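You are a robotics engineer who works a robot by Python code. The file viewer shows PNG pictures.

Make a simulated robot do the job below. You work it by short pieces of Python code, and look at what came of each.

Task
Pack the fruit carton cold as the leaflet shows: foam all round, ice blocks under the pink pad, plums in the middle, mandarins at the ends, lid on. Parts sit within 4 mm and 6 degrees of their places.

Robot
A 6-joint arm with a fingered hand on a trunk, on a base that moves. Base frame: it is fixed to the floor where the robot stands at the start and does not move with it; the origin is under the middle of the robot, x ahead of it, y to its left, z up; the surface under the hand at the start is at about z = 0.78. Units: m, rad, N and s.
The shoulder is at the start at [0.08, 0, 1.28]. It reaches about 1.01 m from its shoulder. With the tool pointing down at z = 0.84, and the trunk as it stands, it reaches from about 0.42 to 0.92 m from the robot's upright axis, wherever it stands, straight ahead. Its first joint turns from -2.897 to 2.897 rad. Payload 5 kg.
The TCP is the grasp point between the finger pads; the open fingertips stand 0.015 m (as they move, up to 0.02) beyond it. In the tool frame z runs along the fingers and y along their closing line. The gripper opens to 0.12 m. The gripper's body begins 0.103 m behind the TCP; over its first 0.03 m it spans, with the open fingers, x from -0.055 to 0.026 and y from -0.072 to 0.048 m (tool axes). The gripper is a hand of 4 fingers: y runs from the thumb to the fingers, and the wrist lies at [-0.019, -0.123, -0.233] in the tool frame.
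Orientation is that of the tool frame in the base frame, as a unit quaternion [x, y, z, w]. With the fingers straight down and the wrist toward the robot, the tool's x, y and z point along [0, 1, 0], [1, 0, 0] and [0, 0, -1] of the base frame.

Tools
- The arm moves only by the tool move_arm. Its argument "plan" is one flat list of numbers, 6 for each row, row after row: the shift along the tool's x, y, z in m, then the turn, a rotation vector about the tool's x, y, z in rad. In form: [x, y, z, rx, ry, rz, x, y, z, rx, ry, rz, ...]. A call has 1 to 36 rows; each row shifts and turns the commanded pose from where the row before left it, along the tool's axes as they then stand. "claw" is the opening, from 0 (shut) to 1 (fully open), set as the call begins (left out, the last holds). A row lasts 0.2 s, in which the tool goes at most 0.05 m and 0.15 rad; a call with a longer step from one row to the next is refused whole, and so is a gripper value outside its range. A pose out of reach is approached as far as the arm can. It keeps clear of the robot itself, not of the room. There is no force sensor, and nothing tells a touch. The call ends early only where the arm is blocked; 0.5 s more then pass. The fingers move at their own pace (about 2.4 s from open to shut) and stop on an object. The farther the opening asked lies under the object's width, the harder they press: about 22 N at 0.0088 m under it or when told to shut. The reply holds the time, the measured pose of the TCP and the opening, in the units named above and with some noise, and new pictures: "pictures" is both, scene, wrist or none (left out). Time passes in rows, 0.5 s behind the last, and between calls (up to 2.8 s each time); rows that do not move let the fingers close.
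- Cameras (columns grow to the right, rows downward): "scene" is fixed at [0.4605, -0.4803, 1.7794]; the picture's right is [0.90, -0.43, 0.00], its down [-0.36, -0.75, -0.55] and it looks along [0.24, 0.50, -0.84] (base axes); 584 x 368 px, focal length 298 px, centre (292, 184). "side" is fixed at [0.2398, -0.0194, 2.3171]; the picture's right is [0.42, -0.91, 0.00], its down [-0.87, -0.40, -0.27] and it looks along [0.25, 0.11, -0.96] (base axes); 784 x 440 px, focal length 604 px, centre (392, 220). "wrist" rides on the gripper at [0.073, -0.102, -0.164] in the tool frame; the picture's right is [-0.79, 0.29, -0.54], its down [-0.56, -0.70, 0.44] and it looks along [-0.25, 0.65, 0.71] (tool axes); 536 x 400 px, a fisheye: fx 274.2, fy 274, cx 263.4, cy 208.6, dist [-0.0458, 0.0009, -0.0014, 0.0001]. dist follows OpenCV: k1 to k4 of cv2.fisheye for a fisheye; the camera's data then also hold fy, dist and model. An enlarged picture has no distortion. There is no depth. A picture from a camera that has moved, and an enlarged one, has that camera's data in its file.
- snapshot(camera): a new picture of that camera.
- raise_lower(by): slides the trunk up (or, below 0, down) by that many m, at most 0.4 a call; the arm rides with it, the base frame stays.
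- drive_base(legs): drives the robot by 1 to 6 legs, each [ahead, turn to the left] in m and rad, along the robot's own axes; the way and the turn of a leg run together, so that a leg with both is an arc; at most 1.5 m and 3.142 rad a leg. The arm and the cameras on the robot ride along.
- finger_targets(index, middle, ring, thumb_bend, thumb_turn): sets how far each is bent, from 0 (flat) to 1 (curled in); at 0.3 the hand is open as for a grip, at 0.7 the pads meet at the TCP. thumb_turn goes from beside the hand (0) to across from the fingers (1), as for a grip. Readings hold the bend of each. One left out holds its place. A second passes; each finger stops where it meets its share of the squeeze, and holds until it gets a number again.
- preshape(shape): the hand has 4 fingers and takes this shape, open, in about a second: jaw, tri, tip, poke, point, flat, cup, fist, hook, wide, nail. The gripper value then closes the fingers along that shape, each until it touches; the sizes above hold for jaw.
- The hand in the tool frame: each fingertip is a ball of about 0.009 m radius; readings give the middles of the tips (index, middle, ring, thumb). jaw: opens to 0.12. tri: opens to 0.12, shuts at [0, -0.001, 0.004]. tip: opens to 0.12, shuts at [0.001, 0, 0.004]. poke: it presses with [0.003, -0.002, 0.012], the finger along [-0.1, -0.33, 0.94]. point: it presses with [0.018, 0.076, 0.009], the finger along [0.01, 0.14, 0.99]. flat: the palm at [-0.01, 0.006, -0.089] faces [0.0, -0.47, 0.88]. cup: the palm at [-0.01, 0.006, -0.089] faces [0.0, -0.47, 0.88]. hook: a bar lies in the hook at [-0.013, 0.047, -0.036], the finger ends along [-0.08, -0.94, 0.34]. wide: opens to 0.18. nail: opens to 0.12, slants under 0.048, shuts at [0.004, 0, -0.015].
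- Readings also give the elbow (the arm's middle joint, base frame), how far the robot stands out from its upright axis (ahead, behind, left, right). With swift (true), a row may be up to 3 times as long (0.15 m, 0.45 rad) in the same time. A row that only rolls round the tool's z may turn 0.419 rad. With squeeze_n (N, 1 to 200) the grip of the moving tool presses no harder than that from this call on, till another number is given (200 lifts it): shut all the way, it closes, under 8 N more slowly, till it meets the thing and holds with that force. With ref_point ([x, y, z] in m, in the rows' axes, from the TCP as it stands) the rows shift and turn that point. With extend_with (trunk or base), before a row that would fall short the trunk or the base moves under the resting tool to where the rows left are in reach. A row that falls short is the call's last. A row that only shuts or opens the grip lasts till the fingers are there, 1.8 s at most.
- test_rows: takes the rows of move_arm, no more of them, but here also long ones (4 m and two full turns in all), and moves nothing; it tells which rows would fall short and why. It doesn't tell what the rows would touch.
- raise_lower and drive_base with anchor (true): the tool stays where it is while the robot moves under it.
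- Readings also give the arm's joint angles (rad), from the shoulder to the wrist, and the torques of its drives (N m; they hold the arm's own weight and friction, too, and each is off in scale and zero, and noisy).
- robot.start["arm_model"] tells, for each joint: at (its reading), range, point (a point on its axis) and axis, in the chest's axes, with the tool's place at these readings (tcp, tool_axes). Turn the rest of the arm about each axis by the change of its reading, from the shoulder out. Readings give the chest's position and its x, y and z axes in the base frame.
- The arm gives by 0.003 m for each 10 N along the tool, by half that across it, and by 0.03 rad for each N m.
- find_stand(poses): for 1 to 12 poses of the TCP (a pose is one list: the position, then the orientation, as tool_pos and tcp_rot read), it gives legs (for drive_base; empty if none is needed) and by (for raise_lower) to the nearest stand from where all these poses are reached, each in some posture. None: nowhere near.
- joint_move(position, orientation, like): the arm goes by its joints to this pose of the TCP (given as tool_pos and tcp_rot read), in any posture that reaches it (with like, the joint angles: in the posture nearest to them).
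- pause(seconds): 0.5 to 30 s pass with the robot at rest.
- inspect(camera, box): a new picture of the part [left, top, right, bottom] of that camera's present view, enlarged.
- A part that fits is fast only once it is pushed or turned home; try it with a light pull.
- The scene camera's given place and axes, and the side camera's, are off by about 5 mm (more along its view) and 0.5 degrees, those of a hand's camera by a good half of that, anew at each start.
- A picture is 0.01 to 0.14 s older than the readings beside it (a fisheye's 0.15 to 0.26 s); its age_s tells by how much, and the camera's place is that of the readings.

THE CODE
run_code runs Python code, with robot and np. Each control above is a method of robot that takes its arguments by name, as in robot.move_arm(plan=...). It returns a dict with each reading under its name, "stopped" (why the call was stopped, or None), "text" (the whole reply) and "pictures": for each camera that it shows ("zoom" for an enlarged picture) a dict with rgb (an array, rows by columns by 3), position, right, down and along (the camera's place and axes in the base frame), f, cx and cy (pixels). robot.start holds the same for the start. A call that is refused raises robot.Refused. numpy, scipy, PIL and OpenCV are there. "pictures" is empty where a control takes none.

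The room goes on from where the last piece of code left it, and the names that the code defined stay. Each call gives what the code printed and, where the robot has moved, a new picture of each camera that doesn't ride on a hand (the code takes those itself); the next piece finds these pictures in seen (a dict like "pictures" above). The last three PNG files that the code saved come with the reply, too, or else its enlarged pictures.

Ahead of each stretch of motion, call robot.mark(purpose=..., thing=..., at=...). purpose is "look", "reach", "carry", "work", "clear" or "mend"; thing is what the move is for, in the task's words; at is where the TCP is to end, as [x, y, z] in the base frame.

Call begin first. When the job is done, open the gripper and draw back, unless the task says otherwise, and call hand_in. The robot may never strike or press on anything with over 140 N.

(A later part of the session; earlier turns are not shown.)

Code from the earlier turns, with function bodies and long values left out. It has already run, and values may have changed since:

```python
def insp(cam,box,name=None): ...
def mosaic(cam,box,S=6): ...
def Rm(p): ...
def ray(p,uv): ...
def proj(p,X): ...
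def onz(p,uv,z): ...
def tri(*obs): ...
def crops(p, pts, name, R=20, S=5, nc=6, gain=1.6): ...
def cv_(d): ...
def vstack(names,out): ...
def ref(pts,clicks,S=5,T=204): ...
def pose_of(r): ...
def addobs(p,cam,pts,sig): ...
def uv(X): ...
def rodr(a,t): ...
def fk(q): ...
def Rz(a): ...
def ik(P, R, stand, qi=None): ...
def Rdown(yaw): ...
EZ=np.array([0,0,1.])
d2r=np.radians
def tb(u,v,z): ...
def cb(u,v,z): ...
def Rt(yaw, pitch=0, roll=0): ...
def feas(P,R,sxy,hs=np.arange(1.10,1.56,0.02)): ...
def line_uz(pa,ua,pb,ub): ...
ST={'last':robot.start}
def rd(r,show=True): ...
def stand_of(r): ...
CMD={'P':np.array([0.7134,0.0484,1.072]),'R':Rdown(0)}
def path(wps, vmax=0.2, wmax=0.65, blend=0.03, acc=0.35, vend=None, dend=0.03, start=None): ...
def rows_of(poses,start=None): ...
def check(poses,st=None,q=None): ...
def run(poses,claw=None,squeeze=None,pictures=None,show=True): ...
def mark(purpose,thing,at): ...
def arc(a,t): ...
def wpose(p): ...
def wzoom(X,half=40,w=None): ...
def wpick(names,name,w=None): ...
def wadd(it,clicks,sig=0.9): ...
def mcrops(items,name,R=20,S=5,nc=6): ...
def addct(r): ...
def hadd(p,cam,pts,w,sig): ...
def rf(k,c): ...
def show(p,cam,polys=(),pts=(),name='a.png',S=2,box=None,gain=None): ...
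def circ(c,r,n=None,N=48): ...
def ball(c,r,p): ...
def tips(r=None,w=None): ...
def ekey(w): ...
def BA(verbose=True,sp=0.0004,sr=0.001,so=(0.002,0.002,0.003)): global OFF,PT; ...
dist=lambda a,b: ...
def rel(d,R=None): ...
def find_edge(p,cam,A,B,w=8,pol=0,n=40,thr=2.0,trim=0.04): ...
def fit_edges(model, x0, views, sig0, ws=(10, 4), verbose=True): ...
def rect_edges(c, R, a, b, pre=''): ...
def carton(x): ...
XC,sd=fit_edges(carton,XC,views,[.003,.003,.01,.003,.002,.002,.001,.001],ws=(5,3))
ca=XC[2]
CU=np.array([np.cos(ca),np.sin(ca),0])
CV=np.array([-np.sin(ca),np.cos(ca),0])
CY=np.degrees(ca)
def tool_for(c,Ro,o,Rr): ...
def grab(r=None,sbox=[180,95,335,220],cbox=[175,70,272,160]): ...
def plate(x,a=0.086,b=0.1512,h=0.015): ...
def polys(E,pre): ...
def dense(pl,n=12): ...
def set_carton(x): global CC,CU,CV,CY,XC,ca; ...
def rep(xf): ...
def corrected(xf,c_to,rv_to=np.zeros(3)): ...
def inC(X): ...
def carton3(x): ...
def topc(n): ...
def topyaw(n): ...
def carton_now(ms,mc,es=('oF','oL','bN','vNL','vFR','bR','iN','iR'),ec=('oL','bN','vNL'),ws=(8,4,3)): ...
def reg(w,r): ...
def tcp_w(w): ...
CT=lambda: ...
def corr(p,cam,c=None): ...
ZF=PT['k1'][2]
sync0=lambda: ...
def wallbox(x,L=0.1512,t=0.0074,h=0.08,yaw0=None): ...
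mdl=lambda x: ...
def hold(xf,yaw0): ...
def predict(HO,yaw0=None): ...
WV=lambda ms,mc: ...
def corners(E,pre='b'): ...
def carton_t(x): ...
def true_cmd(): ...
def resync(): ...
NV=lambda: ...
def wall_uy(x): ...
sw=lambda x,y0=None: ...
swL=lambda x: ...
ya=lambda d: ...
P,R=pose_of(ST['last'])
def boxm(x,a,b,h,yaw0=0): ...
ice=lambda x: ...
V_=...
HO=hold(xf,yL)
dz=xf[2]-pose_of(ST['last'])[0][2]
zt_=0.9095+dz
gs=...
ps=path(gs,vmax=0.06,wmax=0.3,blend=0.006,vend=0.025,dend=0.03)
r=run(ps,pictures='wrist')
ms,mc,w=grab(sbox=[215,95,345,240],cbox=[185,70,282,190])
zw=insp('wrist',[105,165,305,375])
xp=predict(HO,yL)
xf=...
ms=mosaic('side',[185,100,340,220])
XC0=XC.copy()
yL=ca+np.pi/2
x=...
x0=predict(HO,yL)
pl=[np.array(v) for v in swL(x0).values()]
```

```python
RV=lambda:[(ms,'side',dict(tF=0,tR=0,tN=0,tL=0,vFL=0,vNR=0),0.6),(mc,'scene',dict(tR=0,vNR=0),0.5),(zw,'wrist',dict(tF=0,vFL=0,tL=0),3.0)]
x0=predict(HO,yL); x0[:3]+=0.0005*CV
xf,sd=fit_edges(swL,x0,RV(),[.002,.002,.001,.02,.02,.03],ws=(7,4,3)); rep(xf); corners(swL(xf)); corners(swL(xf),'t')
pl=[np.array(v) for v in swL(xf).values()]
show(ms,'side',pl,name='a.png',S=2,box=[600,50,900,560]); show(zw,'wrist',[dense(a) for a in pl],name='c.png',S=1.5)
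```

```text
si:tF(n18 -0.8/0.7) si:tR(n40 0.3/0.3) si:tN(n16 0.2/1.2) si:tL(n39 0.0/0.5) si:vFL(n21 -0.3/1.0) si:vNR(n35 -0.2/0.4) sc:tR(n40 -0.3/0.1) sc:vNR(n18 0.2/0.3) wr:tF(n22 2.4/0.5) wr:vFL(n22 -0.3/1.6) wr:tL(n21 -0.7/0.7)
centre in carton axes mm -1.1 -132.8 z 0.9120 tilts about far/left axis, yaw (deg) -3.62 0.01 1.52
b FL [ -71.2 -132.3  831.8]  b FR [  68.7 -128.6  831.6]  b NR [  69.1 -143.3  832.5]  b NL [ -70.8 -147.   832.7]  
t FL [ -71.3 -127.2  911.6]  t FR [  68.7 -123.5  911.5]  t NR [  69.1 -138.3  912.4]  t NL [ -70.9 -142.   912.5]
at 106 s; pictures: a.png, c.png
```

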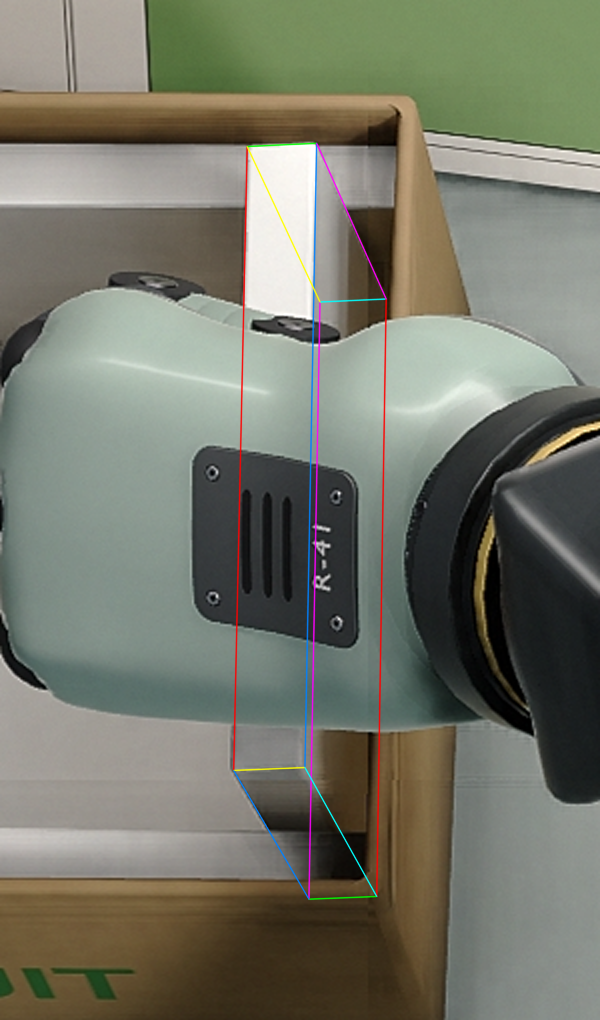

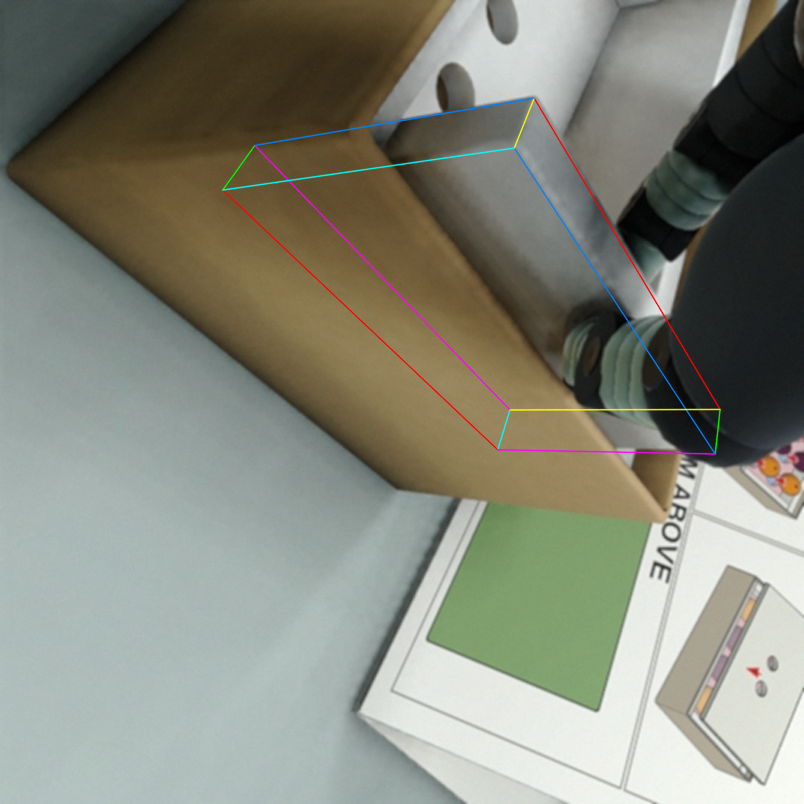

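```python
g0=rel(0.0025*EZ); g=corrected(xf,cb(0.0,-0.1435,xf[2]+0.0025),-d2r(0.6)*CU)
mark('carry','short foam wall',g[0]); HO=hold(xf,yL)
ps=path([g0,g],vmax=0.02,wmax=0.08,blend=0.001); r=run(ps+[g],pictures='wrist'); print(r['fingertips'],r['joint torques'])
ms,mc,w=grab(sbox=[185,100,340,220],cbox=[185,70,282,190]); zw=insp('wrist',[105,165,305,375])
carton_now(ms,mc,es=('oF','oL','bN','vNL','bR','iN'),ec=('oF','oL','bN','bR','vNL','vFR','iN'),ws=(12,6,3)); yL=ca+np.pi/2
xp=predict(HO,yL); rep(xp)
xf,sd=fit_edges(swL,xp,RV(),[.002,.002,.001,.02,.02,.03],ws=(7,4,3)); rep(xf); corners(swL(xf))
pl=[np.array(v) for v in swL(xf).values()]
show(ms,'side',pl,name='a.png',S=2,box=[600,50,900,560]); show(zw,'wrist',[dense(a) for a in pl],name='c.png',S=1.5)
```

```text
t=107.6 stopped None pos [0.6886 0.4092 0.9109] yaw 113.34 z [ 0.487   0.3073 -0.8175] w 0.0076
   off cmd mm [ 0.2 -0.9 -0.5] deg [-0.05 -0.12  0.26]
[[0.0021, 0.0121, 0.0047], [-0.0102, -0.0034, -0.0691], [-0.0338, -0.0057, -0.0781], [0.0004, -0.0168, 0.0032]] [0.34, 15.09, -1.64, 7.93, 1.52, 0.98, 0.12]
si:oF(n37 0.4/0.5) si:oL(n40 0.8/0.2) si:bN(n40 0.4/0.3) si:vNL(n38 1.2/0.7) si:bR(n18 1.3/0.2) si:iN(n40 -0.8/0.3) sc:oF(n36 -0.1/0.3) sc:oL(n35 -0.3/0.3) sc:bN(n30 0.3/0.1) sc:bR(n37 -0.3/0.2) sc:vNL(n40 -0.3/0.0) sc:vFR(n40 -1.0/0.5) sc:iN(n38 0.1/0.1)
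carton moved mm [-0.   -0.39] deg 0.02
centre in carton axes mm 0.5 -144.7 z 0.9143 tilts about far/left axis, yaw (deg) -0.77 0.08 0.32
si:tF(n14 0.3/1.1) si:tR(n40 0.2/0.2) si:tN(n18 0.5/0.9) si:tL(n40 0.1/0.6) si:vFL(n29 -0.1/1.4) si:vNR(n23 -0.4/1.1) sc:tR(n40 -0.2/0.1) sc:vNR(n12 0.1/0.3) wr:tF(n23 1.6/0.4) wr:vFL(n20 1.5/0.7) wr:tL(n37 0.1/0.2)
centre in carton axes mm 0.9 -143.2 z 0.9128 tilts about far/left axis, yaw (deg) 2.16 0.36 -0.38
b FL [ -69.6 -132.4  833.6]  b FR [  70.4 -133.3  832.7]  b NR [  70.3 -148.1  832.2]  b NL [ -69.7 -147.2  833.1]
at 108 s; pictures: scene, side, a.png, c.png
```

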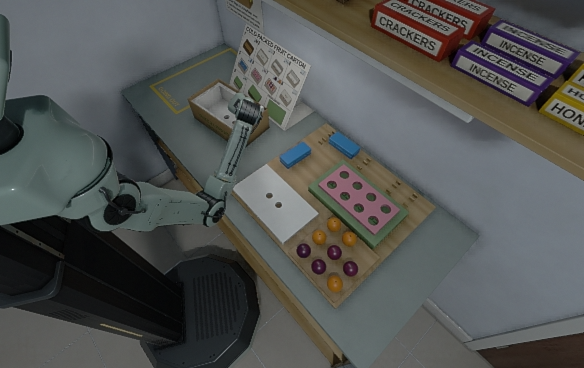

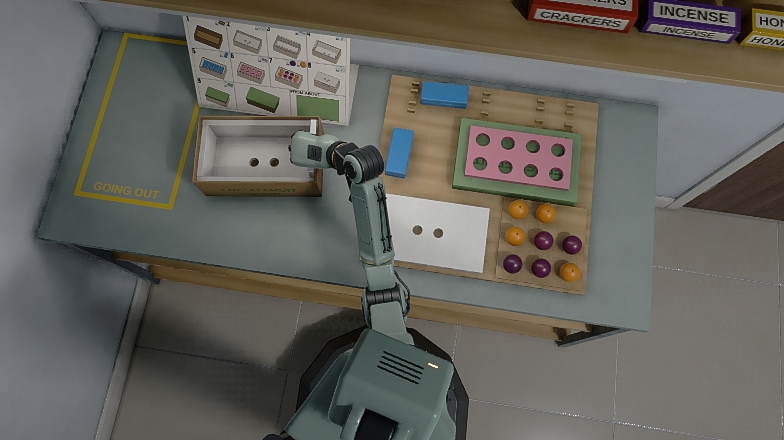

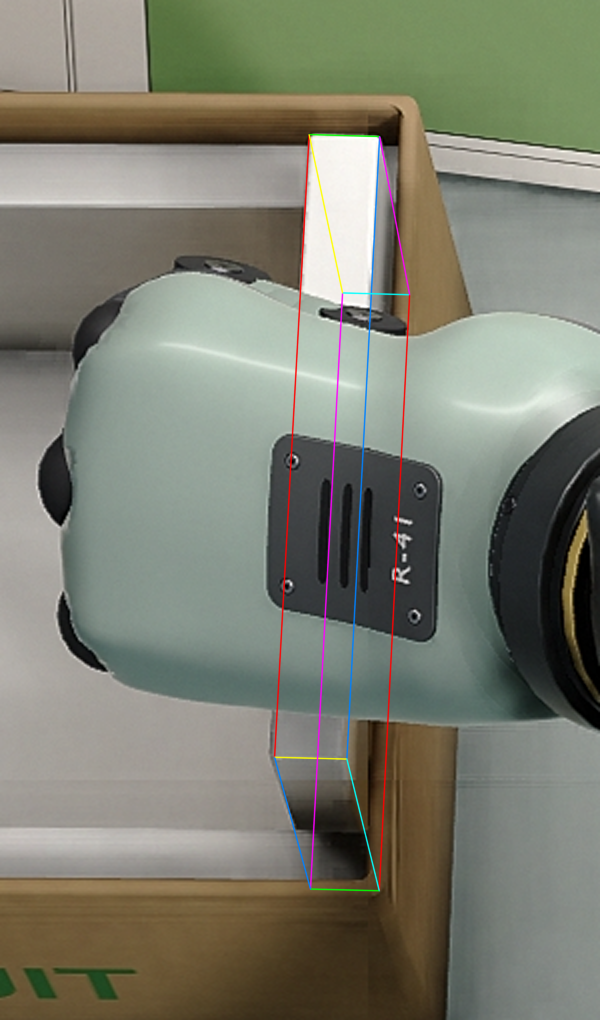

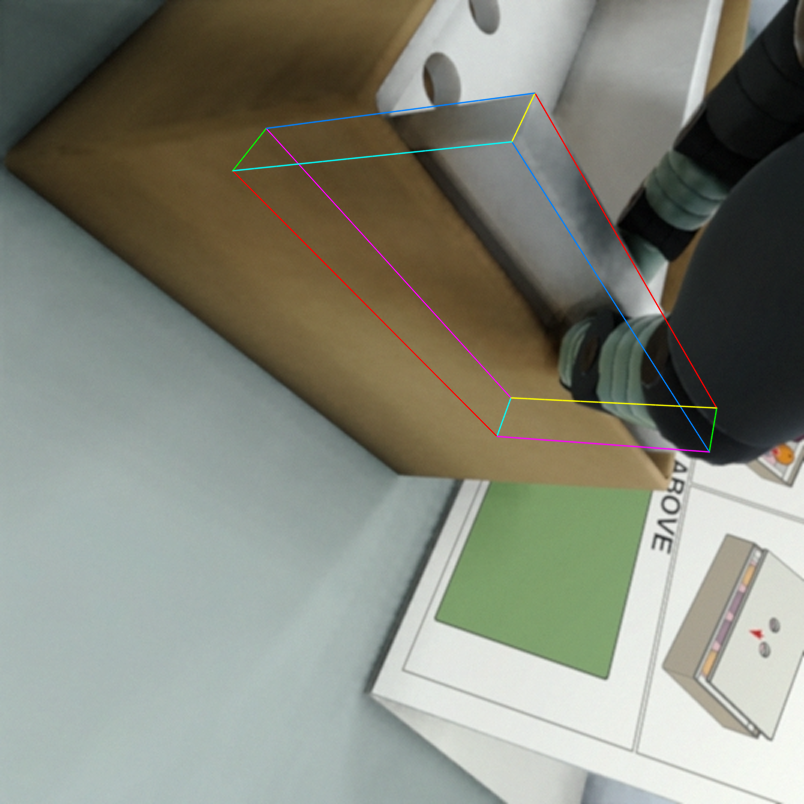

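```python
g=corrected(xf,cb(0.0,-0.1442,xf[2]-0.0003),-d2r(0.8)*CU)
mark('carry','short foam wall',g[0]); HO=hold(xf,yL)
ps=path([g],vmax=0.02,wmax=0.08); r=run(ps+[g],pictures='wrist'); print(r['fingertips'],r['joint torques'])
ms,mc,w=grab(sbox=[185,100,340,220],cbox=[185,70,282,190]); zw=insp('wrist',[105,165,305,375])
carton_now(ms,mc,es=('oF','oL','bN','vNL','bR','iN'),ec=('oF','oL','bN','bR','vNL','vFR','iN'),ws=(6,3)); yL=ca+np.pi/2
xp=predict(HO,yL); rep(xp)
xf,sd=fit_edges(swL,xp,RV(),[.002,.002,.001,.02,.02,.03],ws=(7,4,3)); rep(xf); corners(swL(xf))
pl=[np.array(v) for v in swL(xf).values()]
show(zw,'wrist',[dense(a) for a in pl],name='c.png',S=1.5)
```

```text
t=108.7 stopped None pos [0.6884 0.4086 0.9105] yaw 113.42 z [ 0.5101  0.277  -0.8143] w 0.0079
   off cmd mm [ 0.3 -0.2 -0.5] deg [ 0.35 -0.19 -0.09]
[[0.002, 0.011, 0.005], [-0.0102, -0.0034, -0.0691], [-0.0338, -0.0057, -0.0781], [0.0009, -0.0158, 0.0039]] [0.57, 14.71, -1.41, 8.24, 1.28, 0.88, 0.17]
si:oF(n37 0.4/0.6) si:oL(n40 0.8/0.1) si:bN(n40 0.4/0.2) si:vNL(n39 1.2/0.7) si:bR(n25 1.3/0.5) si:iN(n40 -0.8/0.2) sc:oF(n37 -0.1/0.3) sc:oL(n37 -0.1/0.5) sc:bN(n30 0.3/0.2) sc:bR(n40 -0.2/0.0) sc:vNL(n40 -0.3/0.1) sc:vFR(n40 -1.0/0.5) sc:iN(n37 0.1/0.2)
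carton moved mm [ 0.01 -0.06] deg -0.03
centre in carton axes mm 0.5 -143.5 z 0.9125 tilts about far/left axis, yaw (deg) -0.47 -0.23 -0.32
si:tF(n17 -0.1/0.4) si:tR(n40 0.5/0.1) si:tN(n17 0.2/0.9) si:tL(n36 0.3/0.3) si:vFL(n26 -0.1/1.2) si:vNR(n19 -0.5/1.2) sc:tR(n40 -0.5/0.2) sc:vNR(n12 0.5/0.5) wr:tF(n17 2.7/0.5) wr:vFL(n19 -0.4/0.7) wr:tL(n27 -3.0/0.5)
centre in carton axes mm 0.1 -145.3 z 0.9132 tilts about far/left axis, yaw (deg) 1.86 -0.26 0.58
b FL [ -69.7 -136.1  833.1]  b FR [  70.3 -134.6  833.8]  b NR [  70.5 -149.4  833.3]  b NL [ -69.5 -150.8  832.6]
at 109 s; pictures: scene, side, c.png
```

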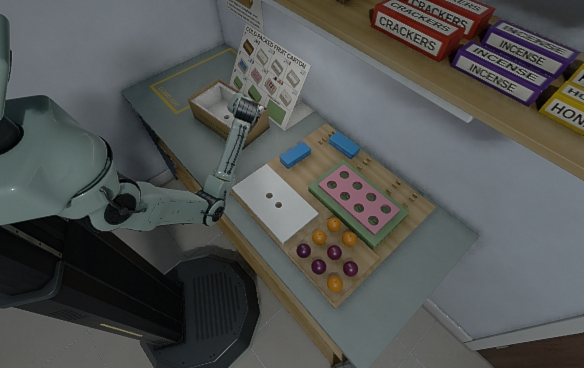

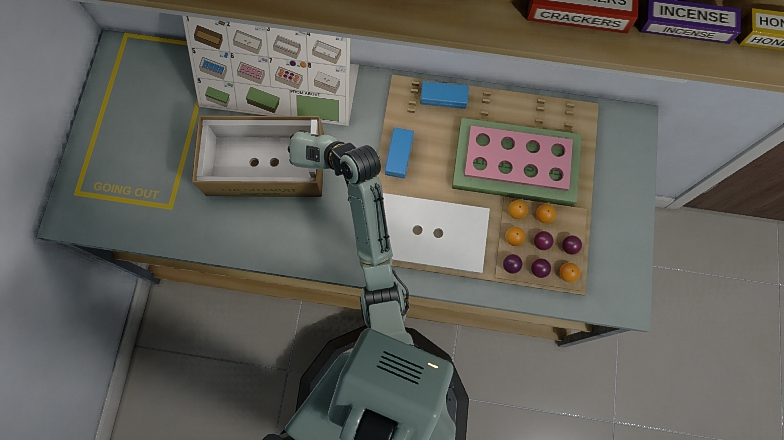

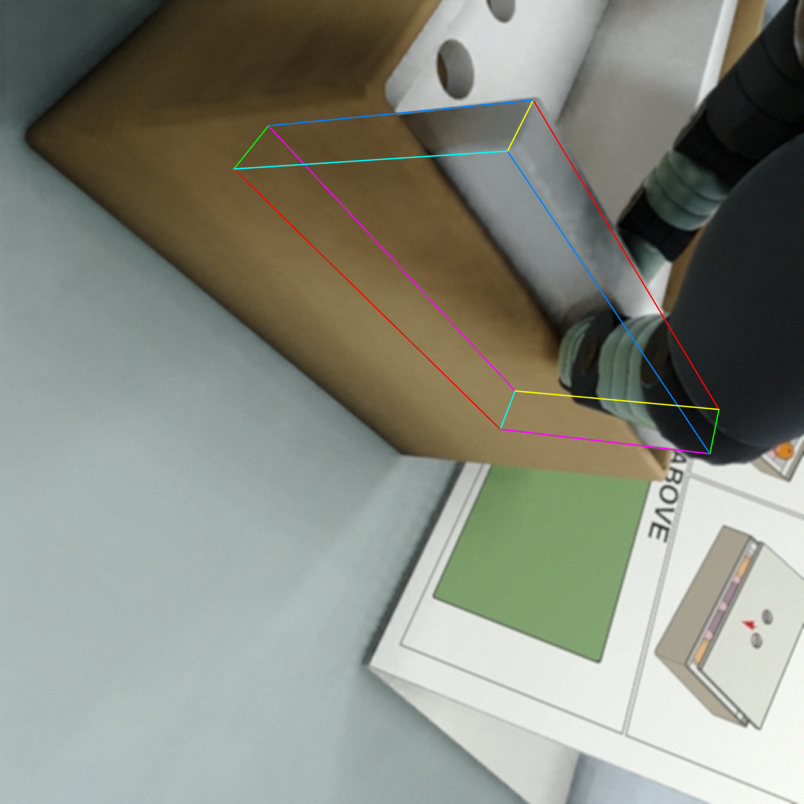

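```python
mark('clear','short foam wall',CMD['P'])
r=run([rel([0,0,0])],claw=0.023/0.12,squeeze=8,pictures='wrist'); print(r['fingertips'],r['joint torques'])
ms=mosaic('side',[185,100,340,220]); zw=insp('wrist',[105,165,305,375])
x0=np.r_[cb(0,-0.1445,0.8745),0,0,0]; pl=[np.array(v) for v in swL(x0).values()]
show(ms,'side',pl,name='a.png',S=1.5,box=[0,0,950,600]); show(zw,'wrist',[dense(a) for a in pl],name='c.png',S=1.5)
```

```text
t=110.1 stopped None pos [0.6885 0.4084 0.9104] yaw 113.46 z [ 0.5065  0.2784 -0.816 ] w 0.0222
   off cmd mm [ 0.4 -0.4 -0.6] deg [ 0.41  0.05 -0.03]
[[0.0014, 0.0209, 0.0047], [-0.0111, -0.005, -0.0579], [-0.0328, -0.0094, -0.0671], [0.0008, -0.022, 0.0043]] [0.15, 15.18, -1.3, 8.07, 1.34, 0.92, 0.18]
at 110 s; pictures: scene, side, a.png, c.png
```

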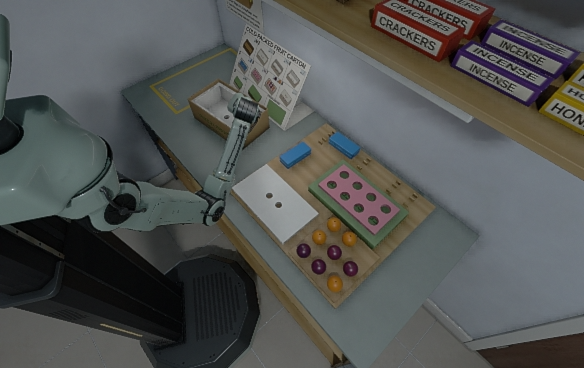

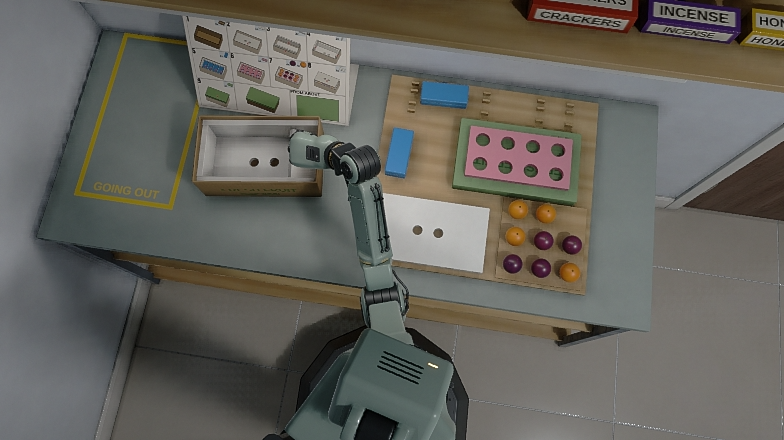

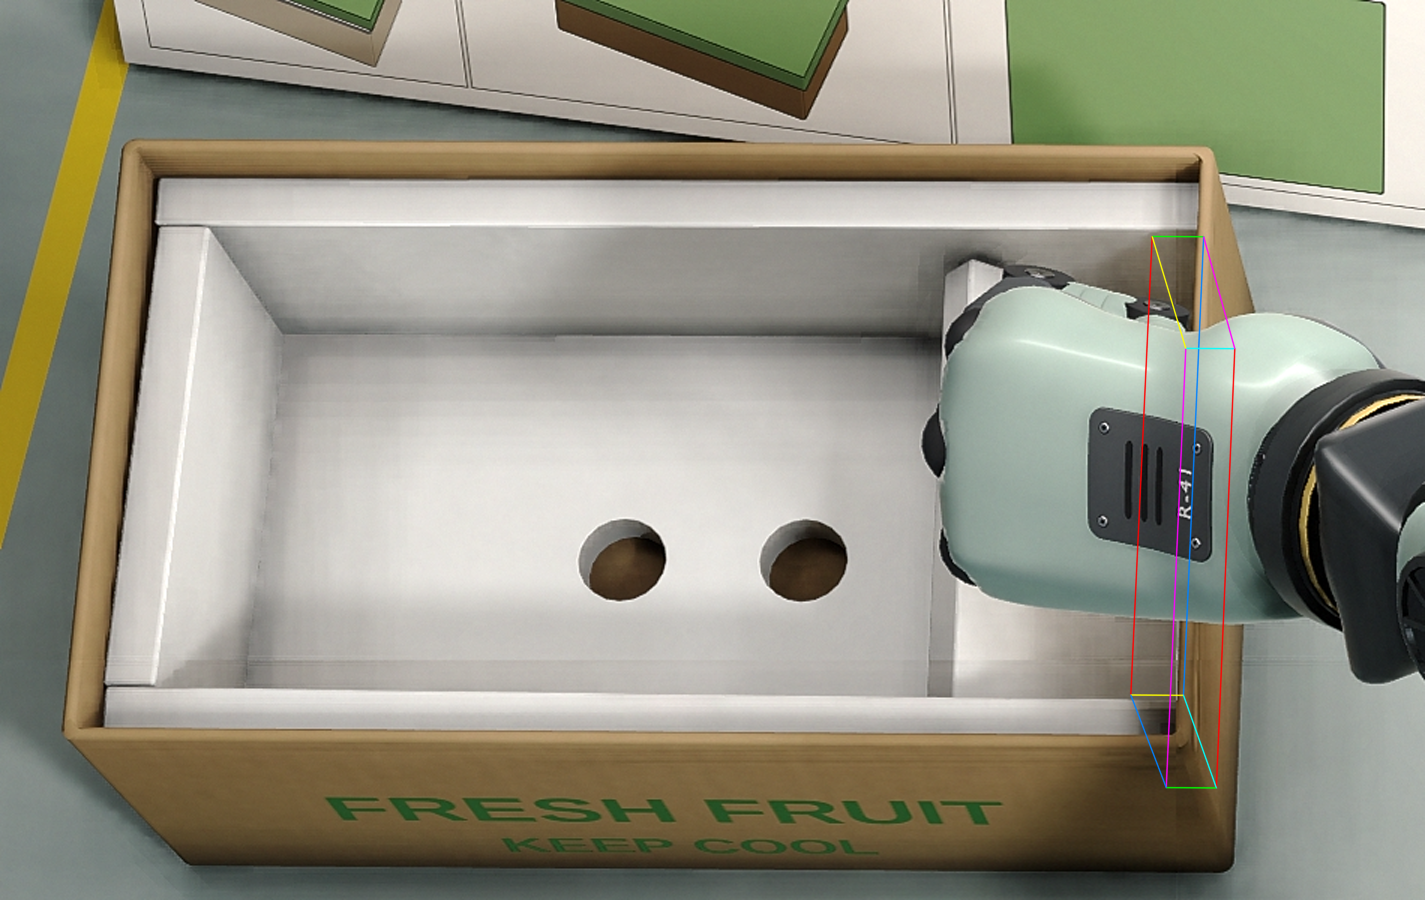

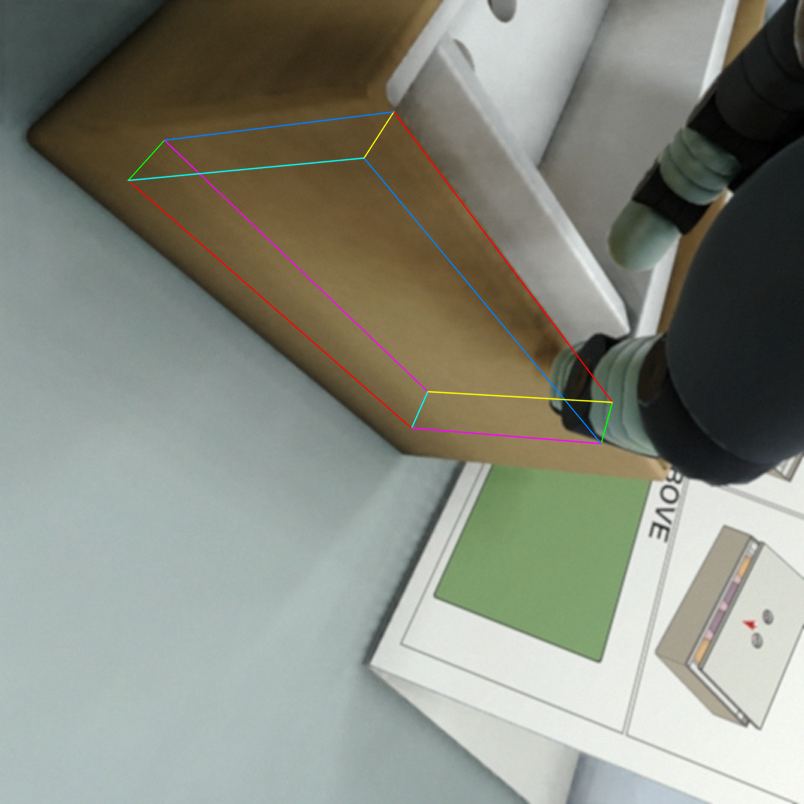

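```python
r=rd(robot.pause(seconds=0.5))
ms=mosaic('side',[185,100,340,220]); zw=insp('wrist',[135,145,315,345]); mc=mosaic('scene',[185,70,282,160])
show(ms,'side',name='a.png',S=1.5,box=[300,0,950,600]); show(zw,'wrist',name='c.png',S=1.5); show(mc,'scene',name='b.png',S=2,box=[0,0,584,450])
```

```text
t=110.6 stopped None pos [0.6885 0.4084 0.9105] yaw 113.53 z [ 0.5082  0.2772 -0.8154] w 0.0228
at 111 s; pictures: scene, side, a.png, c.png, b.png
```

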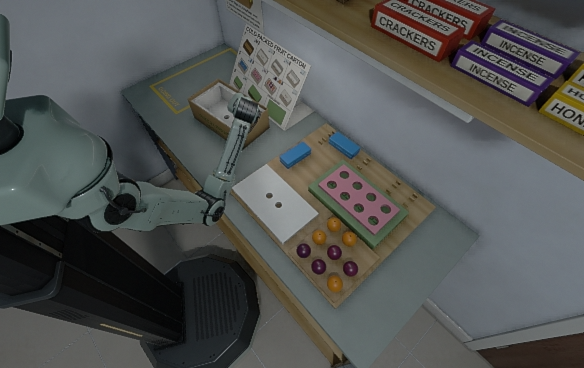

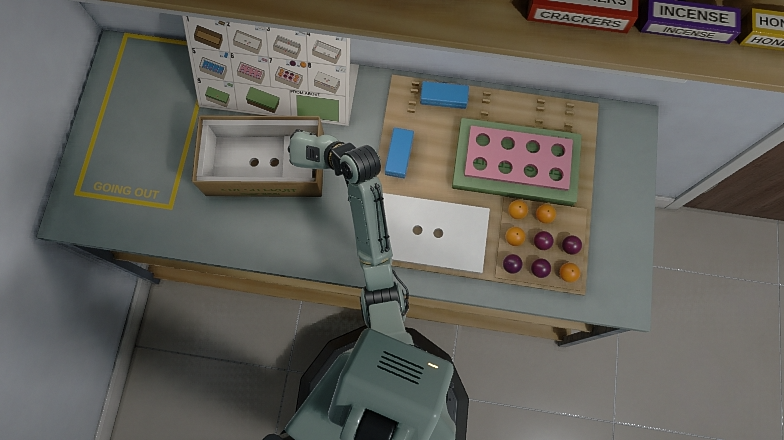

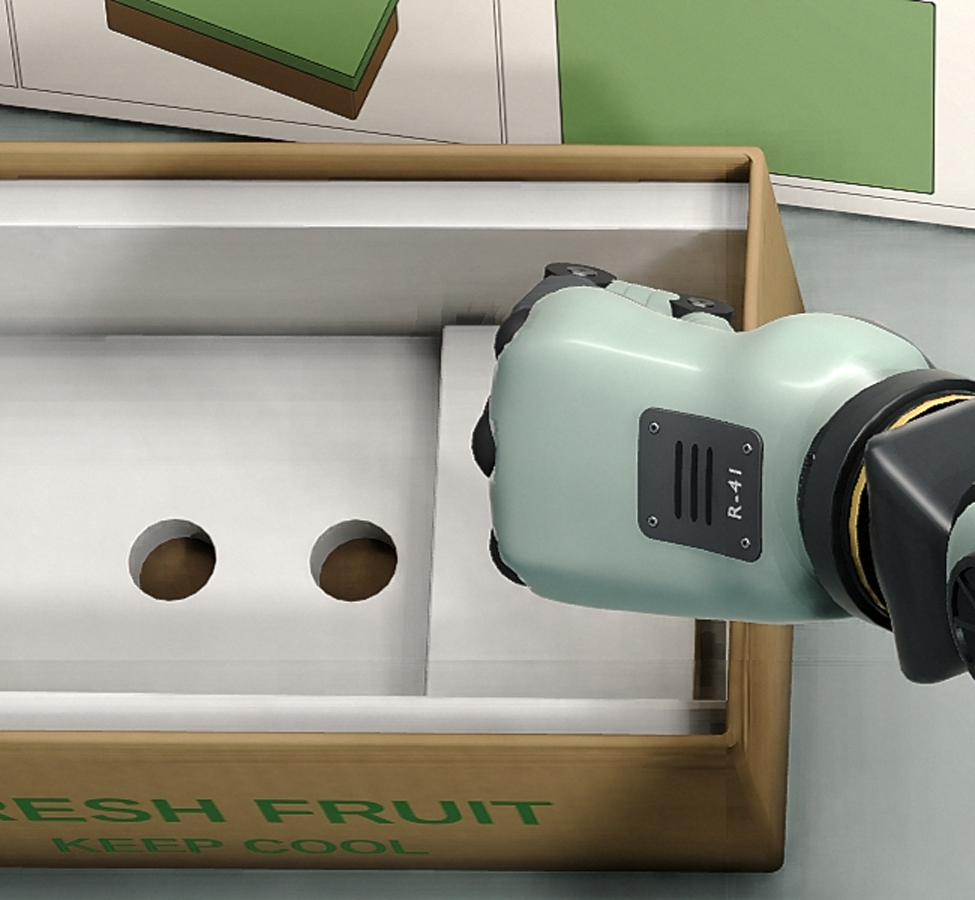

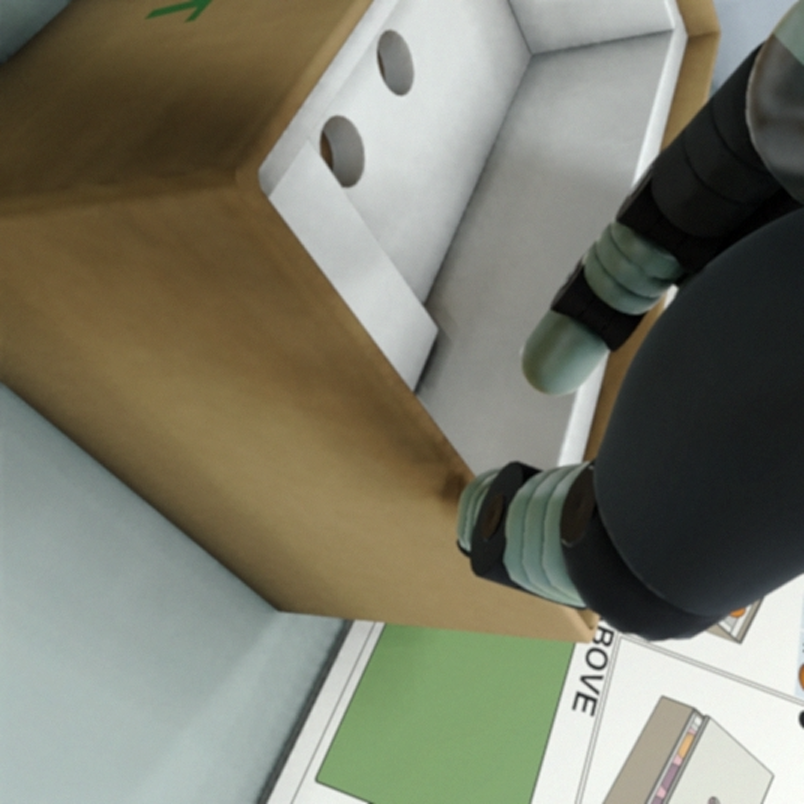

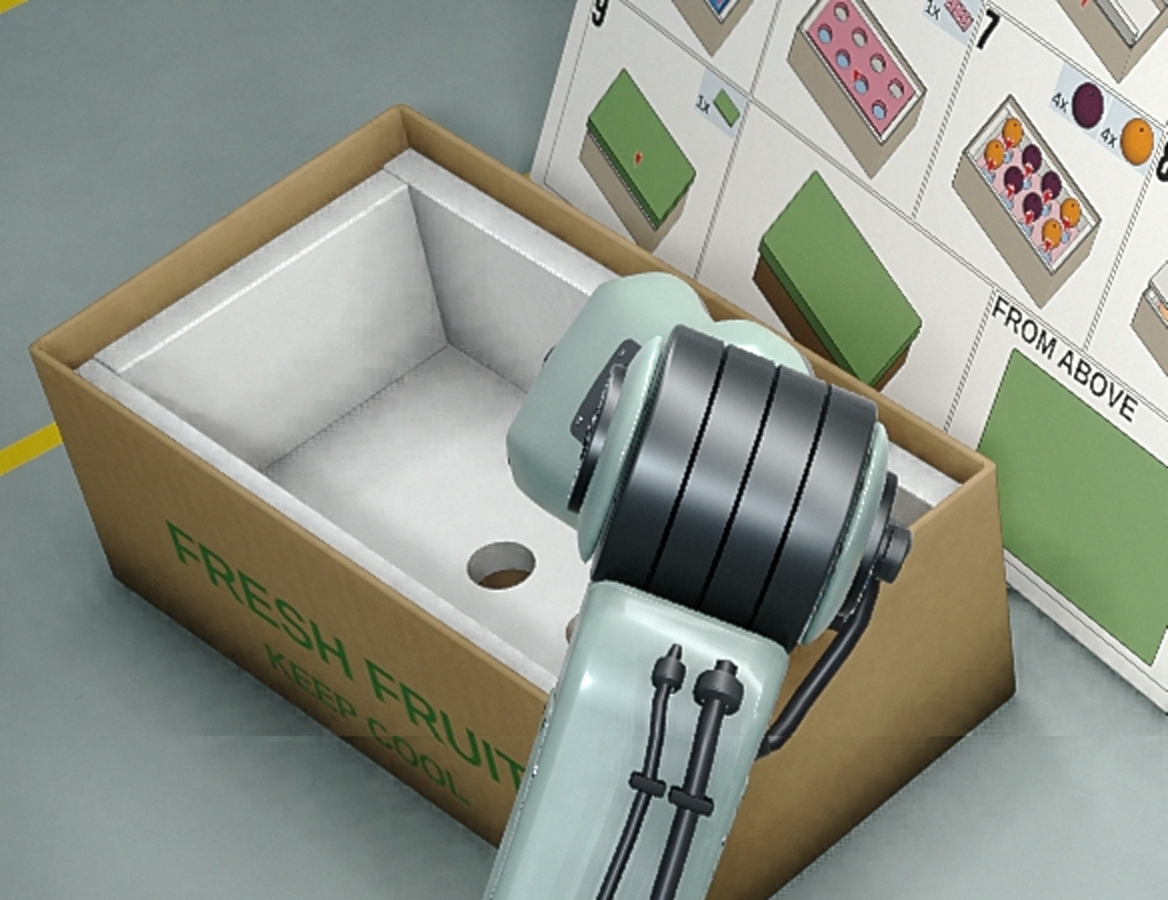

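```python
import inspect as _ins
ms=mosaic('side',[185,100,340,220]); mc=mosaic('scene',[178,70,275,160])
from PIL import Image
w=robot.snapshot(camera='wrist')['pictures']['wrist']
Image.fromarray(ms['rgb']).save('ms.png'); Image.fromarray(mc['rgb']).save('mc.png'); Image.fromarray(w['rgb']).resize((1072,800),Image.LANCZOS).save('w.png')
print(ms['rgb'].shape, mc['rgb'].shape)
```

```text
(880, 1568, 3) (736, 584, 3)
at 111 s; pictures: ms.png, mc.png, w.png
```

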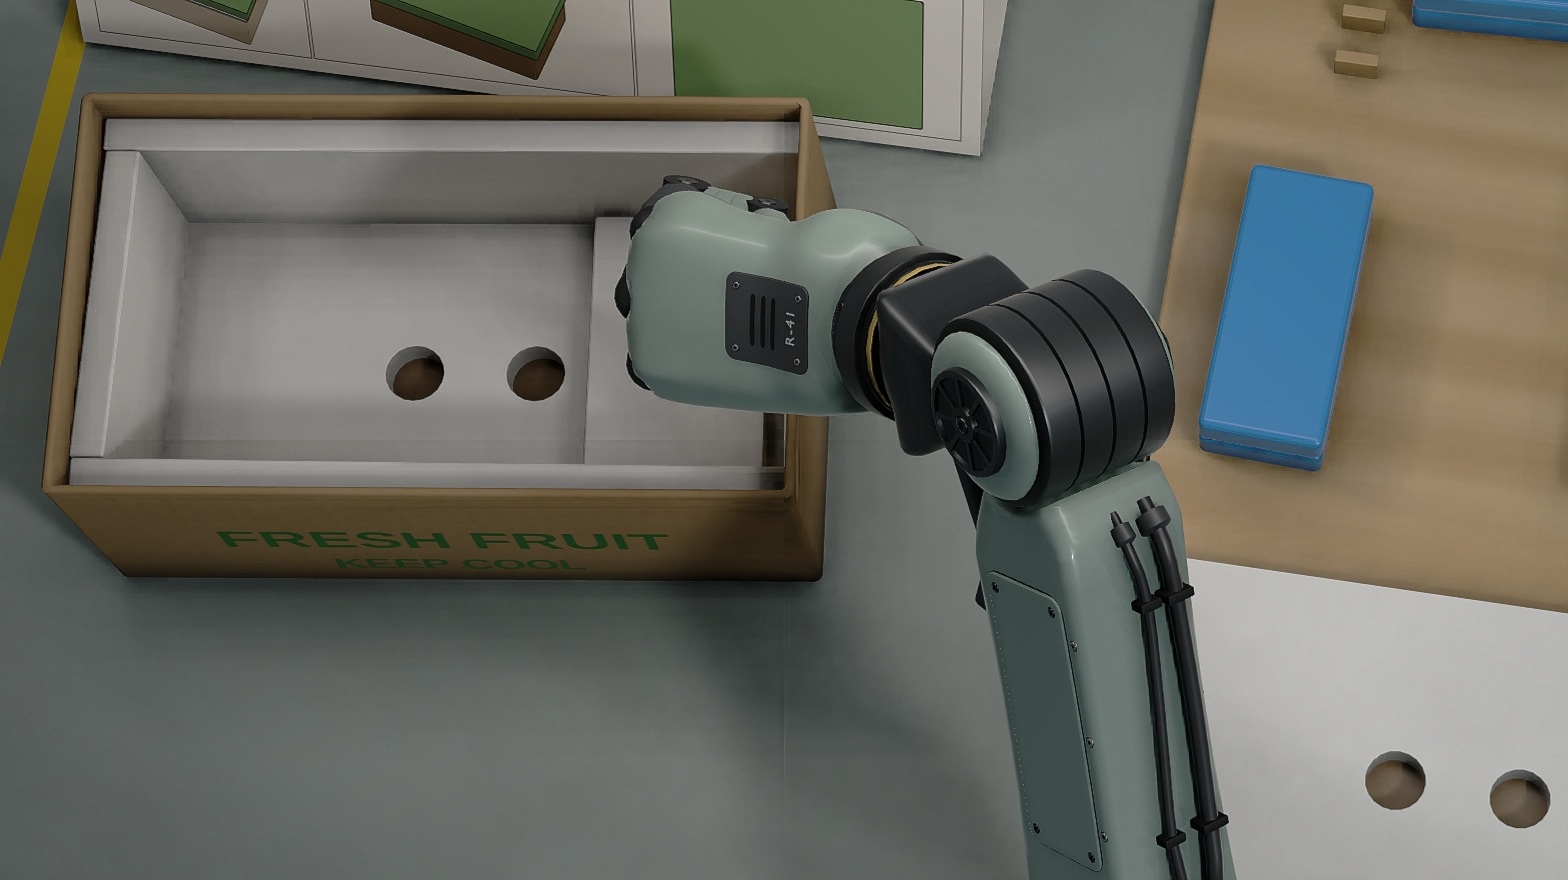

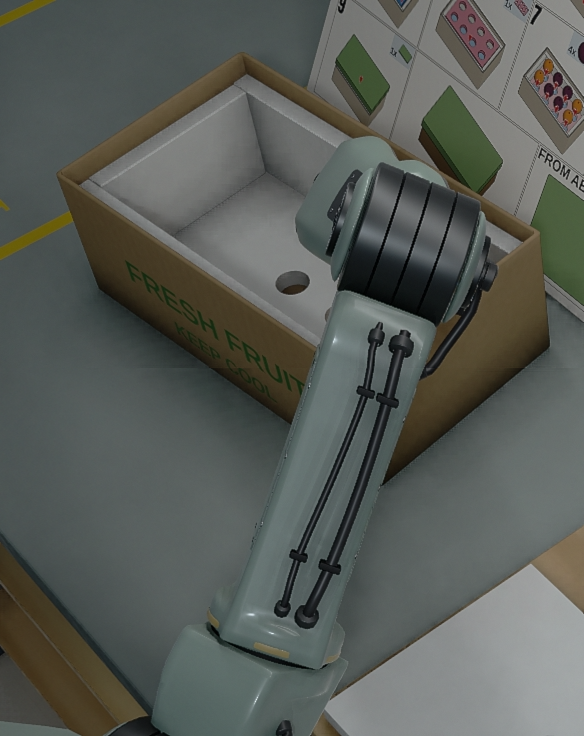

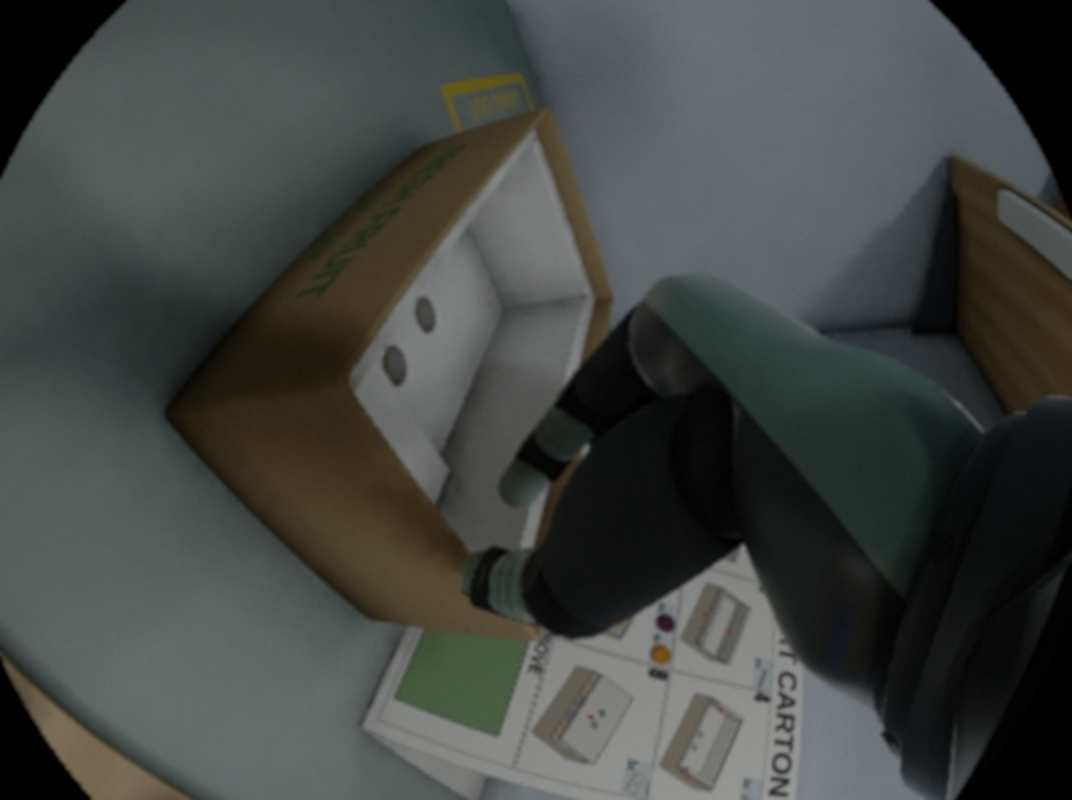

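```python
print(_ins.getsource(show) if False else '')
im=Image.fromarray(ms['rgb']).crop((560,330,860,560)).resize((1200,920),Image.LANCZOS)
a=np.asarray(im).astype(float); a=255*(a/255)**0.7
Image.fromarray(a.clip(0,255).astype('uint8')).save('a.png')
for px in [(596,217),(590,300),(585,462),(763,420),(763,465),(783,420),(783,465),(786,490)]:
    print(px,[np.round(inC(onz(ms,px,z)),1) for z in (0.7967,0.8117,0.8745,0.891)])
```

```text
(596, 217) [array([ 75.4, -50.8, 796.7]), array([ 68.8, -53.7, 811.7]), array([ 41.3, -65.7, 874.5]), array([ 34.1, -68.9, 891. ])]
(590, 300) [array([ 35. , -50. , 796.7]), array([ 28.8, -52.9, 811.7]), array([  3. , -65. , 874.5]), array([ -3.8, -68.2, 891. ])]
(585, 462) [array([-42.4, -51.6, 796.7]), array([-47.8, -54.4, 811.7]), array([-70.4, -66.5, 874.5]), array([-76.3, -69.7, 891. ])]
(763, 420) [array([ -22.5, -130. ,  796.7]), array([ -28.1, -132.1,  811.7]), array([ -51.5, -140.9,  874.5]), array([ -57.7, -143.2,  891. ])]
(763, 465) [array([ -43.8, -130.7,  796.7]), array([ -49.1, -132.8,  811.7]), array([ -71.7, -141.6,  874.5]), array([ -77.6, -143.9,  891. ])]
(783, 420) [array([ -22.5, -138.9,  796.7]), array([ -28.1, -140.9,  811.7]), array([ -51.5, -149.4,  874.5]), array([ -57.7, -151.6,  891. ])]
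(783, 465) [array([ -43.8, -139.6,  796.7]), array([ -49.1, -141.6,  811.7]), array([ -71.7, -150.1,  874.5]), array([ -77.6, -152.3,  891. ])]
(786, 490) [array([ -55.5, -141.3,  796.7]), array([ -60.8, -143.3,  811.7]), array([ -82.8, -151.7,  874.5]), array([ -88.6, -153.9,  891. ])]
at 111 s; pictures: a.png
```

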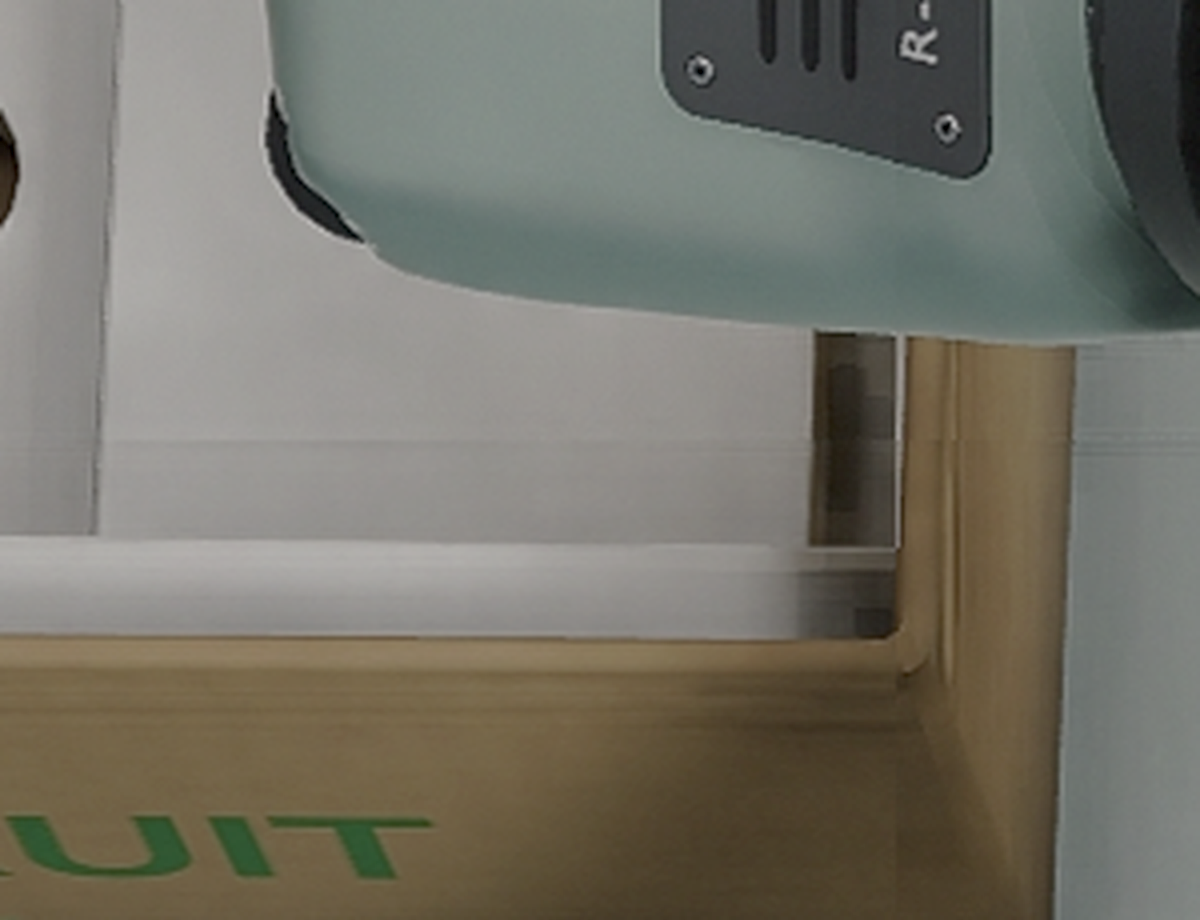

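```python
am=robot.start['arm_model']
print(am if not isinstance(am,dict) else {k:v for k,v in am.items()})
st=stand_of(ST['last']); print(st)
print(CU,CV)
for roll in (-10,-15,-20,-25):
    Rg=Rt(CY+90,0,roll)
    print('roll',roll,'grip',feas(cb(0,-71,0.812) if False else cb(0,-0.071,0.812),Rg,st[:3]))
    for th in (45,55,63):
        Rf=rodr(-CU*th*d2r)@Rg
        idx=cb(0,-0.100,ZF+0.012)
        P=idx-Rf@np.array([0.001,0.049,0.008])
        print('   th',th,'wrist',np.round(inC(P+Rf@np.array([-0.019,-0.123,-0.233]))),feas(P,Rf,st[:3]))
```

```text
{'at': [-0.0576, 0.79622, 0.0, 1.86, -0.03822, -2.0101, 0.02967], 'range': [[-2.86234, 2.86234], [-1.15192, 2.16421], [0.0, 0.0], [0.03491, 2.56563], [-2.86234, 2.86234], [-2.00713, 2.00713], [-3.00197, 3.00197]], 'point': [[0.0799, 0.0, 0.1051], [0.0799, 0.0, 0.0001], [0.167, 0.005, -0.0853], [0.3974, 0.0183, -0.257], [0.4822, 0.0232, -0.1788], [0.5899, 0.0294, 0.0256], [0.6321, 0.0294, -0.0303]], 'axis': [[0.0001, 0.0, -1.0], [0.0576, -0.9983, 0.0], [0.0, 0.0, 0.0], [0.0576, -0.9983, 0.0], [0.4657, 0.0269, 0.8845], [0.0238, -0.9996, 0.0178], [0.6026, 0.0001, -0.798]], 'slides': [False, False, False, False, False, False, False], 'tcp': [0.713, 0.0489, -0.2073], 'tool_axes': [[-0.0001, 1.0, 0.0001], [1.0, 0.0001, 0.001], [0.001, 0.0001, -1.0]]}
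(0.1664, -0.0164, np.float64(-0.20167104960561405), 1.2596)
[0.908 0.419 0.   ] [-0.419  0.908  0.   ]
roll -10 grip (np.float64(1.1), np.float64(1.5))
Traceback (most recent call last):
  File "code88", line 9, in <module>
    Rf=rodr(-CU*th*d2r)@Rg
            ~~~~~~^~~~
TypeError: unsupported operand type(s) for *: 'float' and 'numpy.ufunc'
at 111 s; pictures: none, as the robot has not moved
```

```python
for roll in (0,-10,-15,-20,-25):
    Rg=Rt(CY+90,0,roll)
    print('roll',roll,'grip',feas(cb(0,-0.071,0.812),Rg,st[:3]))
    for th in (45,55,63):
        Rf=rodr(-CU*d2r(th))@Rg
        idx=cb(0,-0.100,ZF+0.012)
        P=idx-Rf@np.array([0.001,0.049,0.008])
        print('   th',th,'wrist',np.round(inC(P+Rf@np.array([-0.019,-0.123,-0.233]))),feas(P,Rf,st[:3]))
print(ik(P,Rf,st))
import dis
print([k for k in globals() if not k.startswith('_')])
```

```text
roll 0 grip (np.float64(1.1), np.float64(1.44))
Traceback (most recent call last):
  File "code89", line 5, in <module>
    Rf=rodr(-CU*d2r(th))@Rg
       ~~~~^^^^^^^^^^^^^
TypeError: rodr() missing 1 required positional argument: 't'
at 111 s; pictures: none, as the robot has not moved
```

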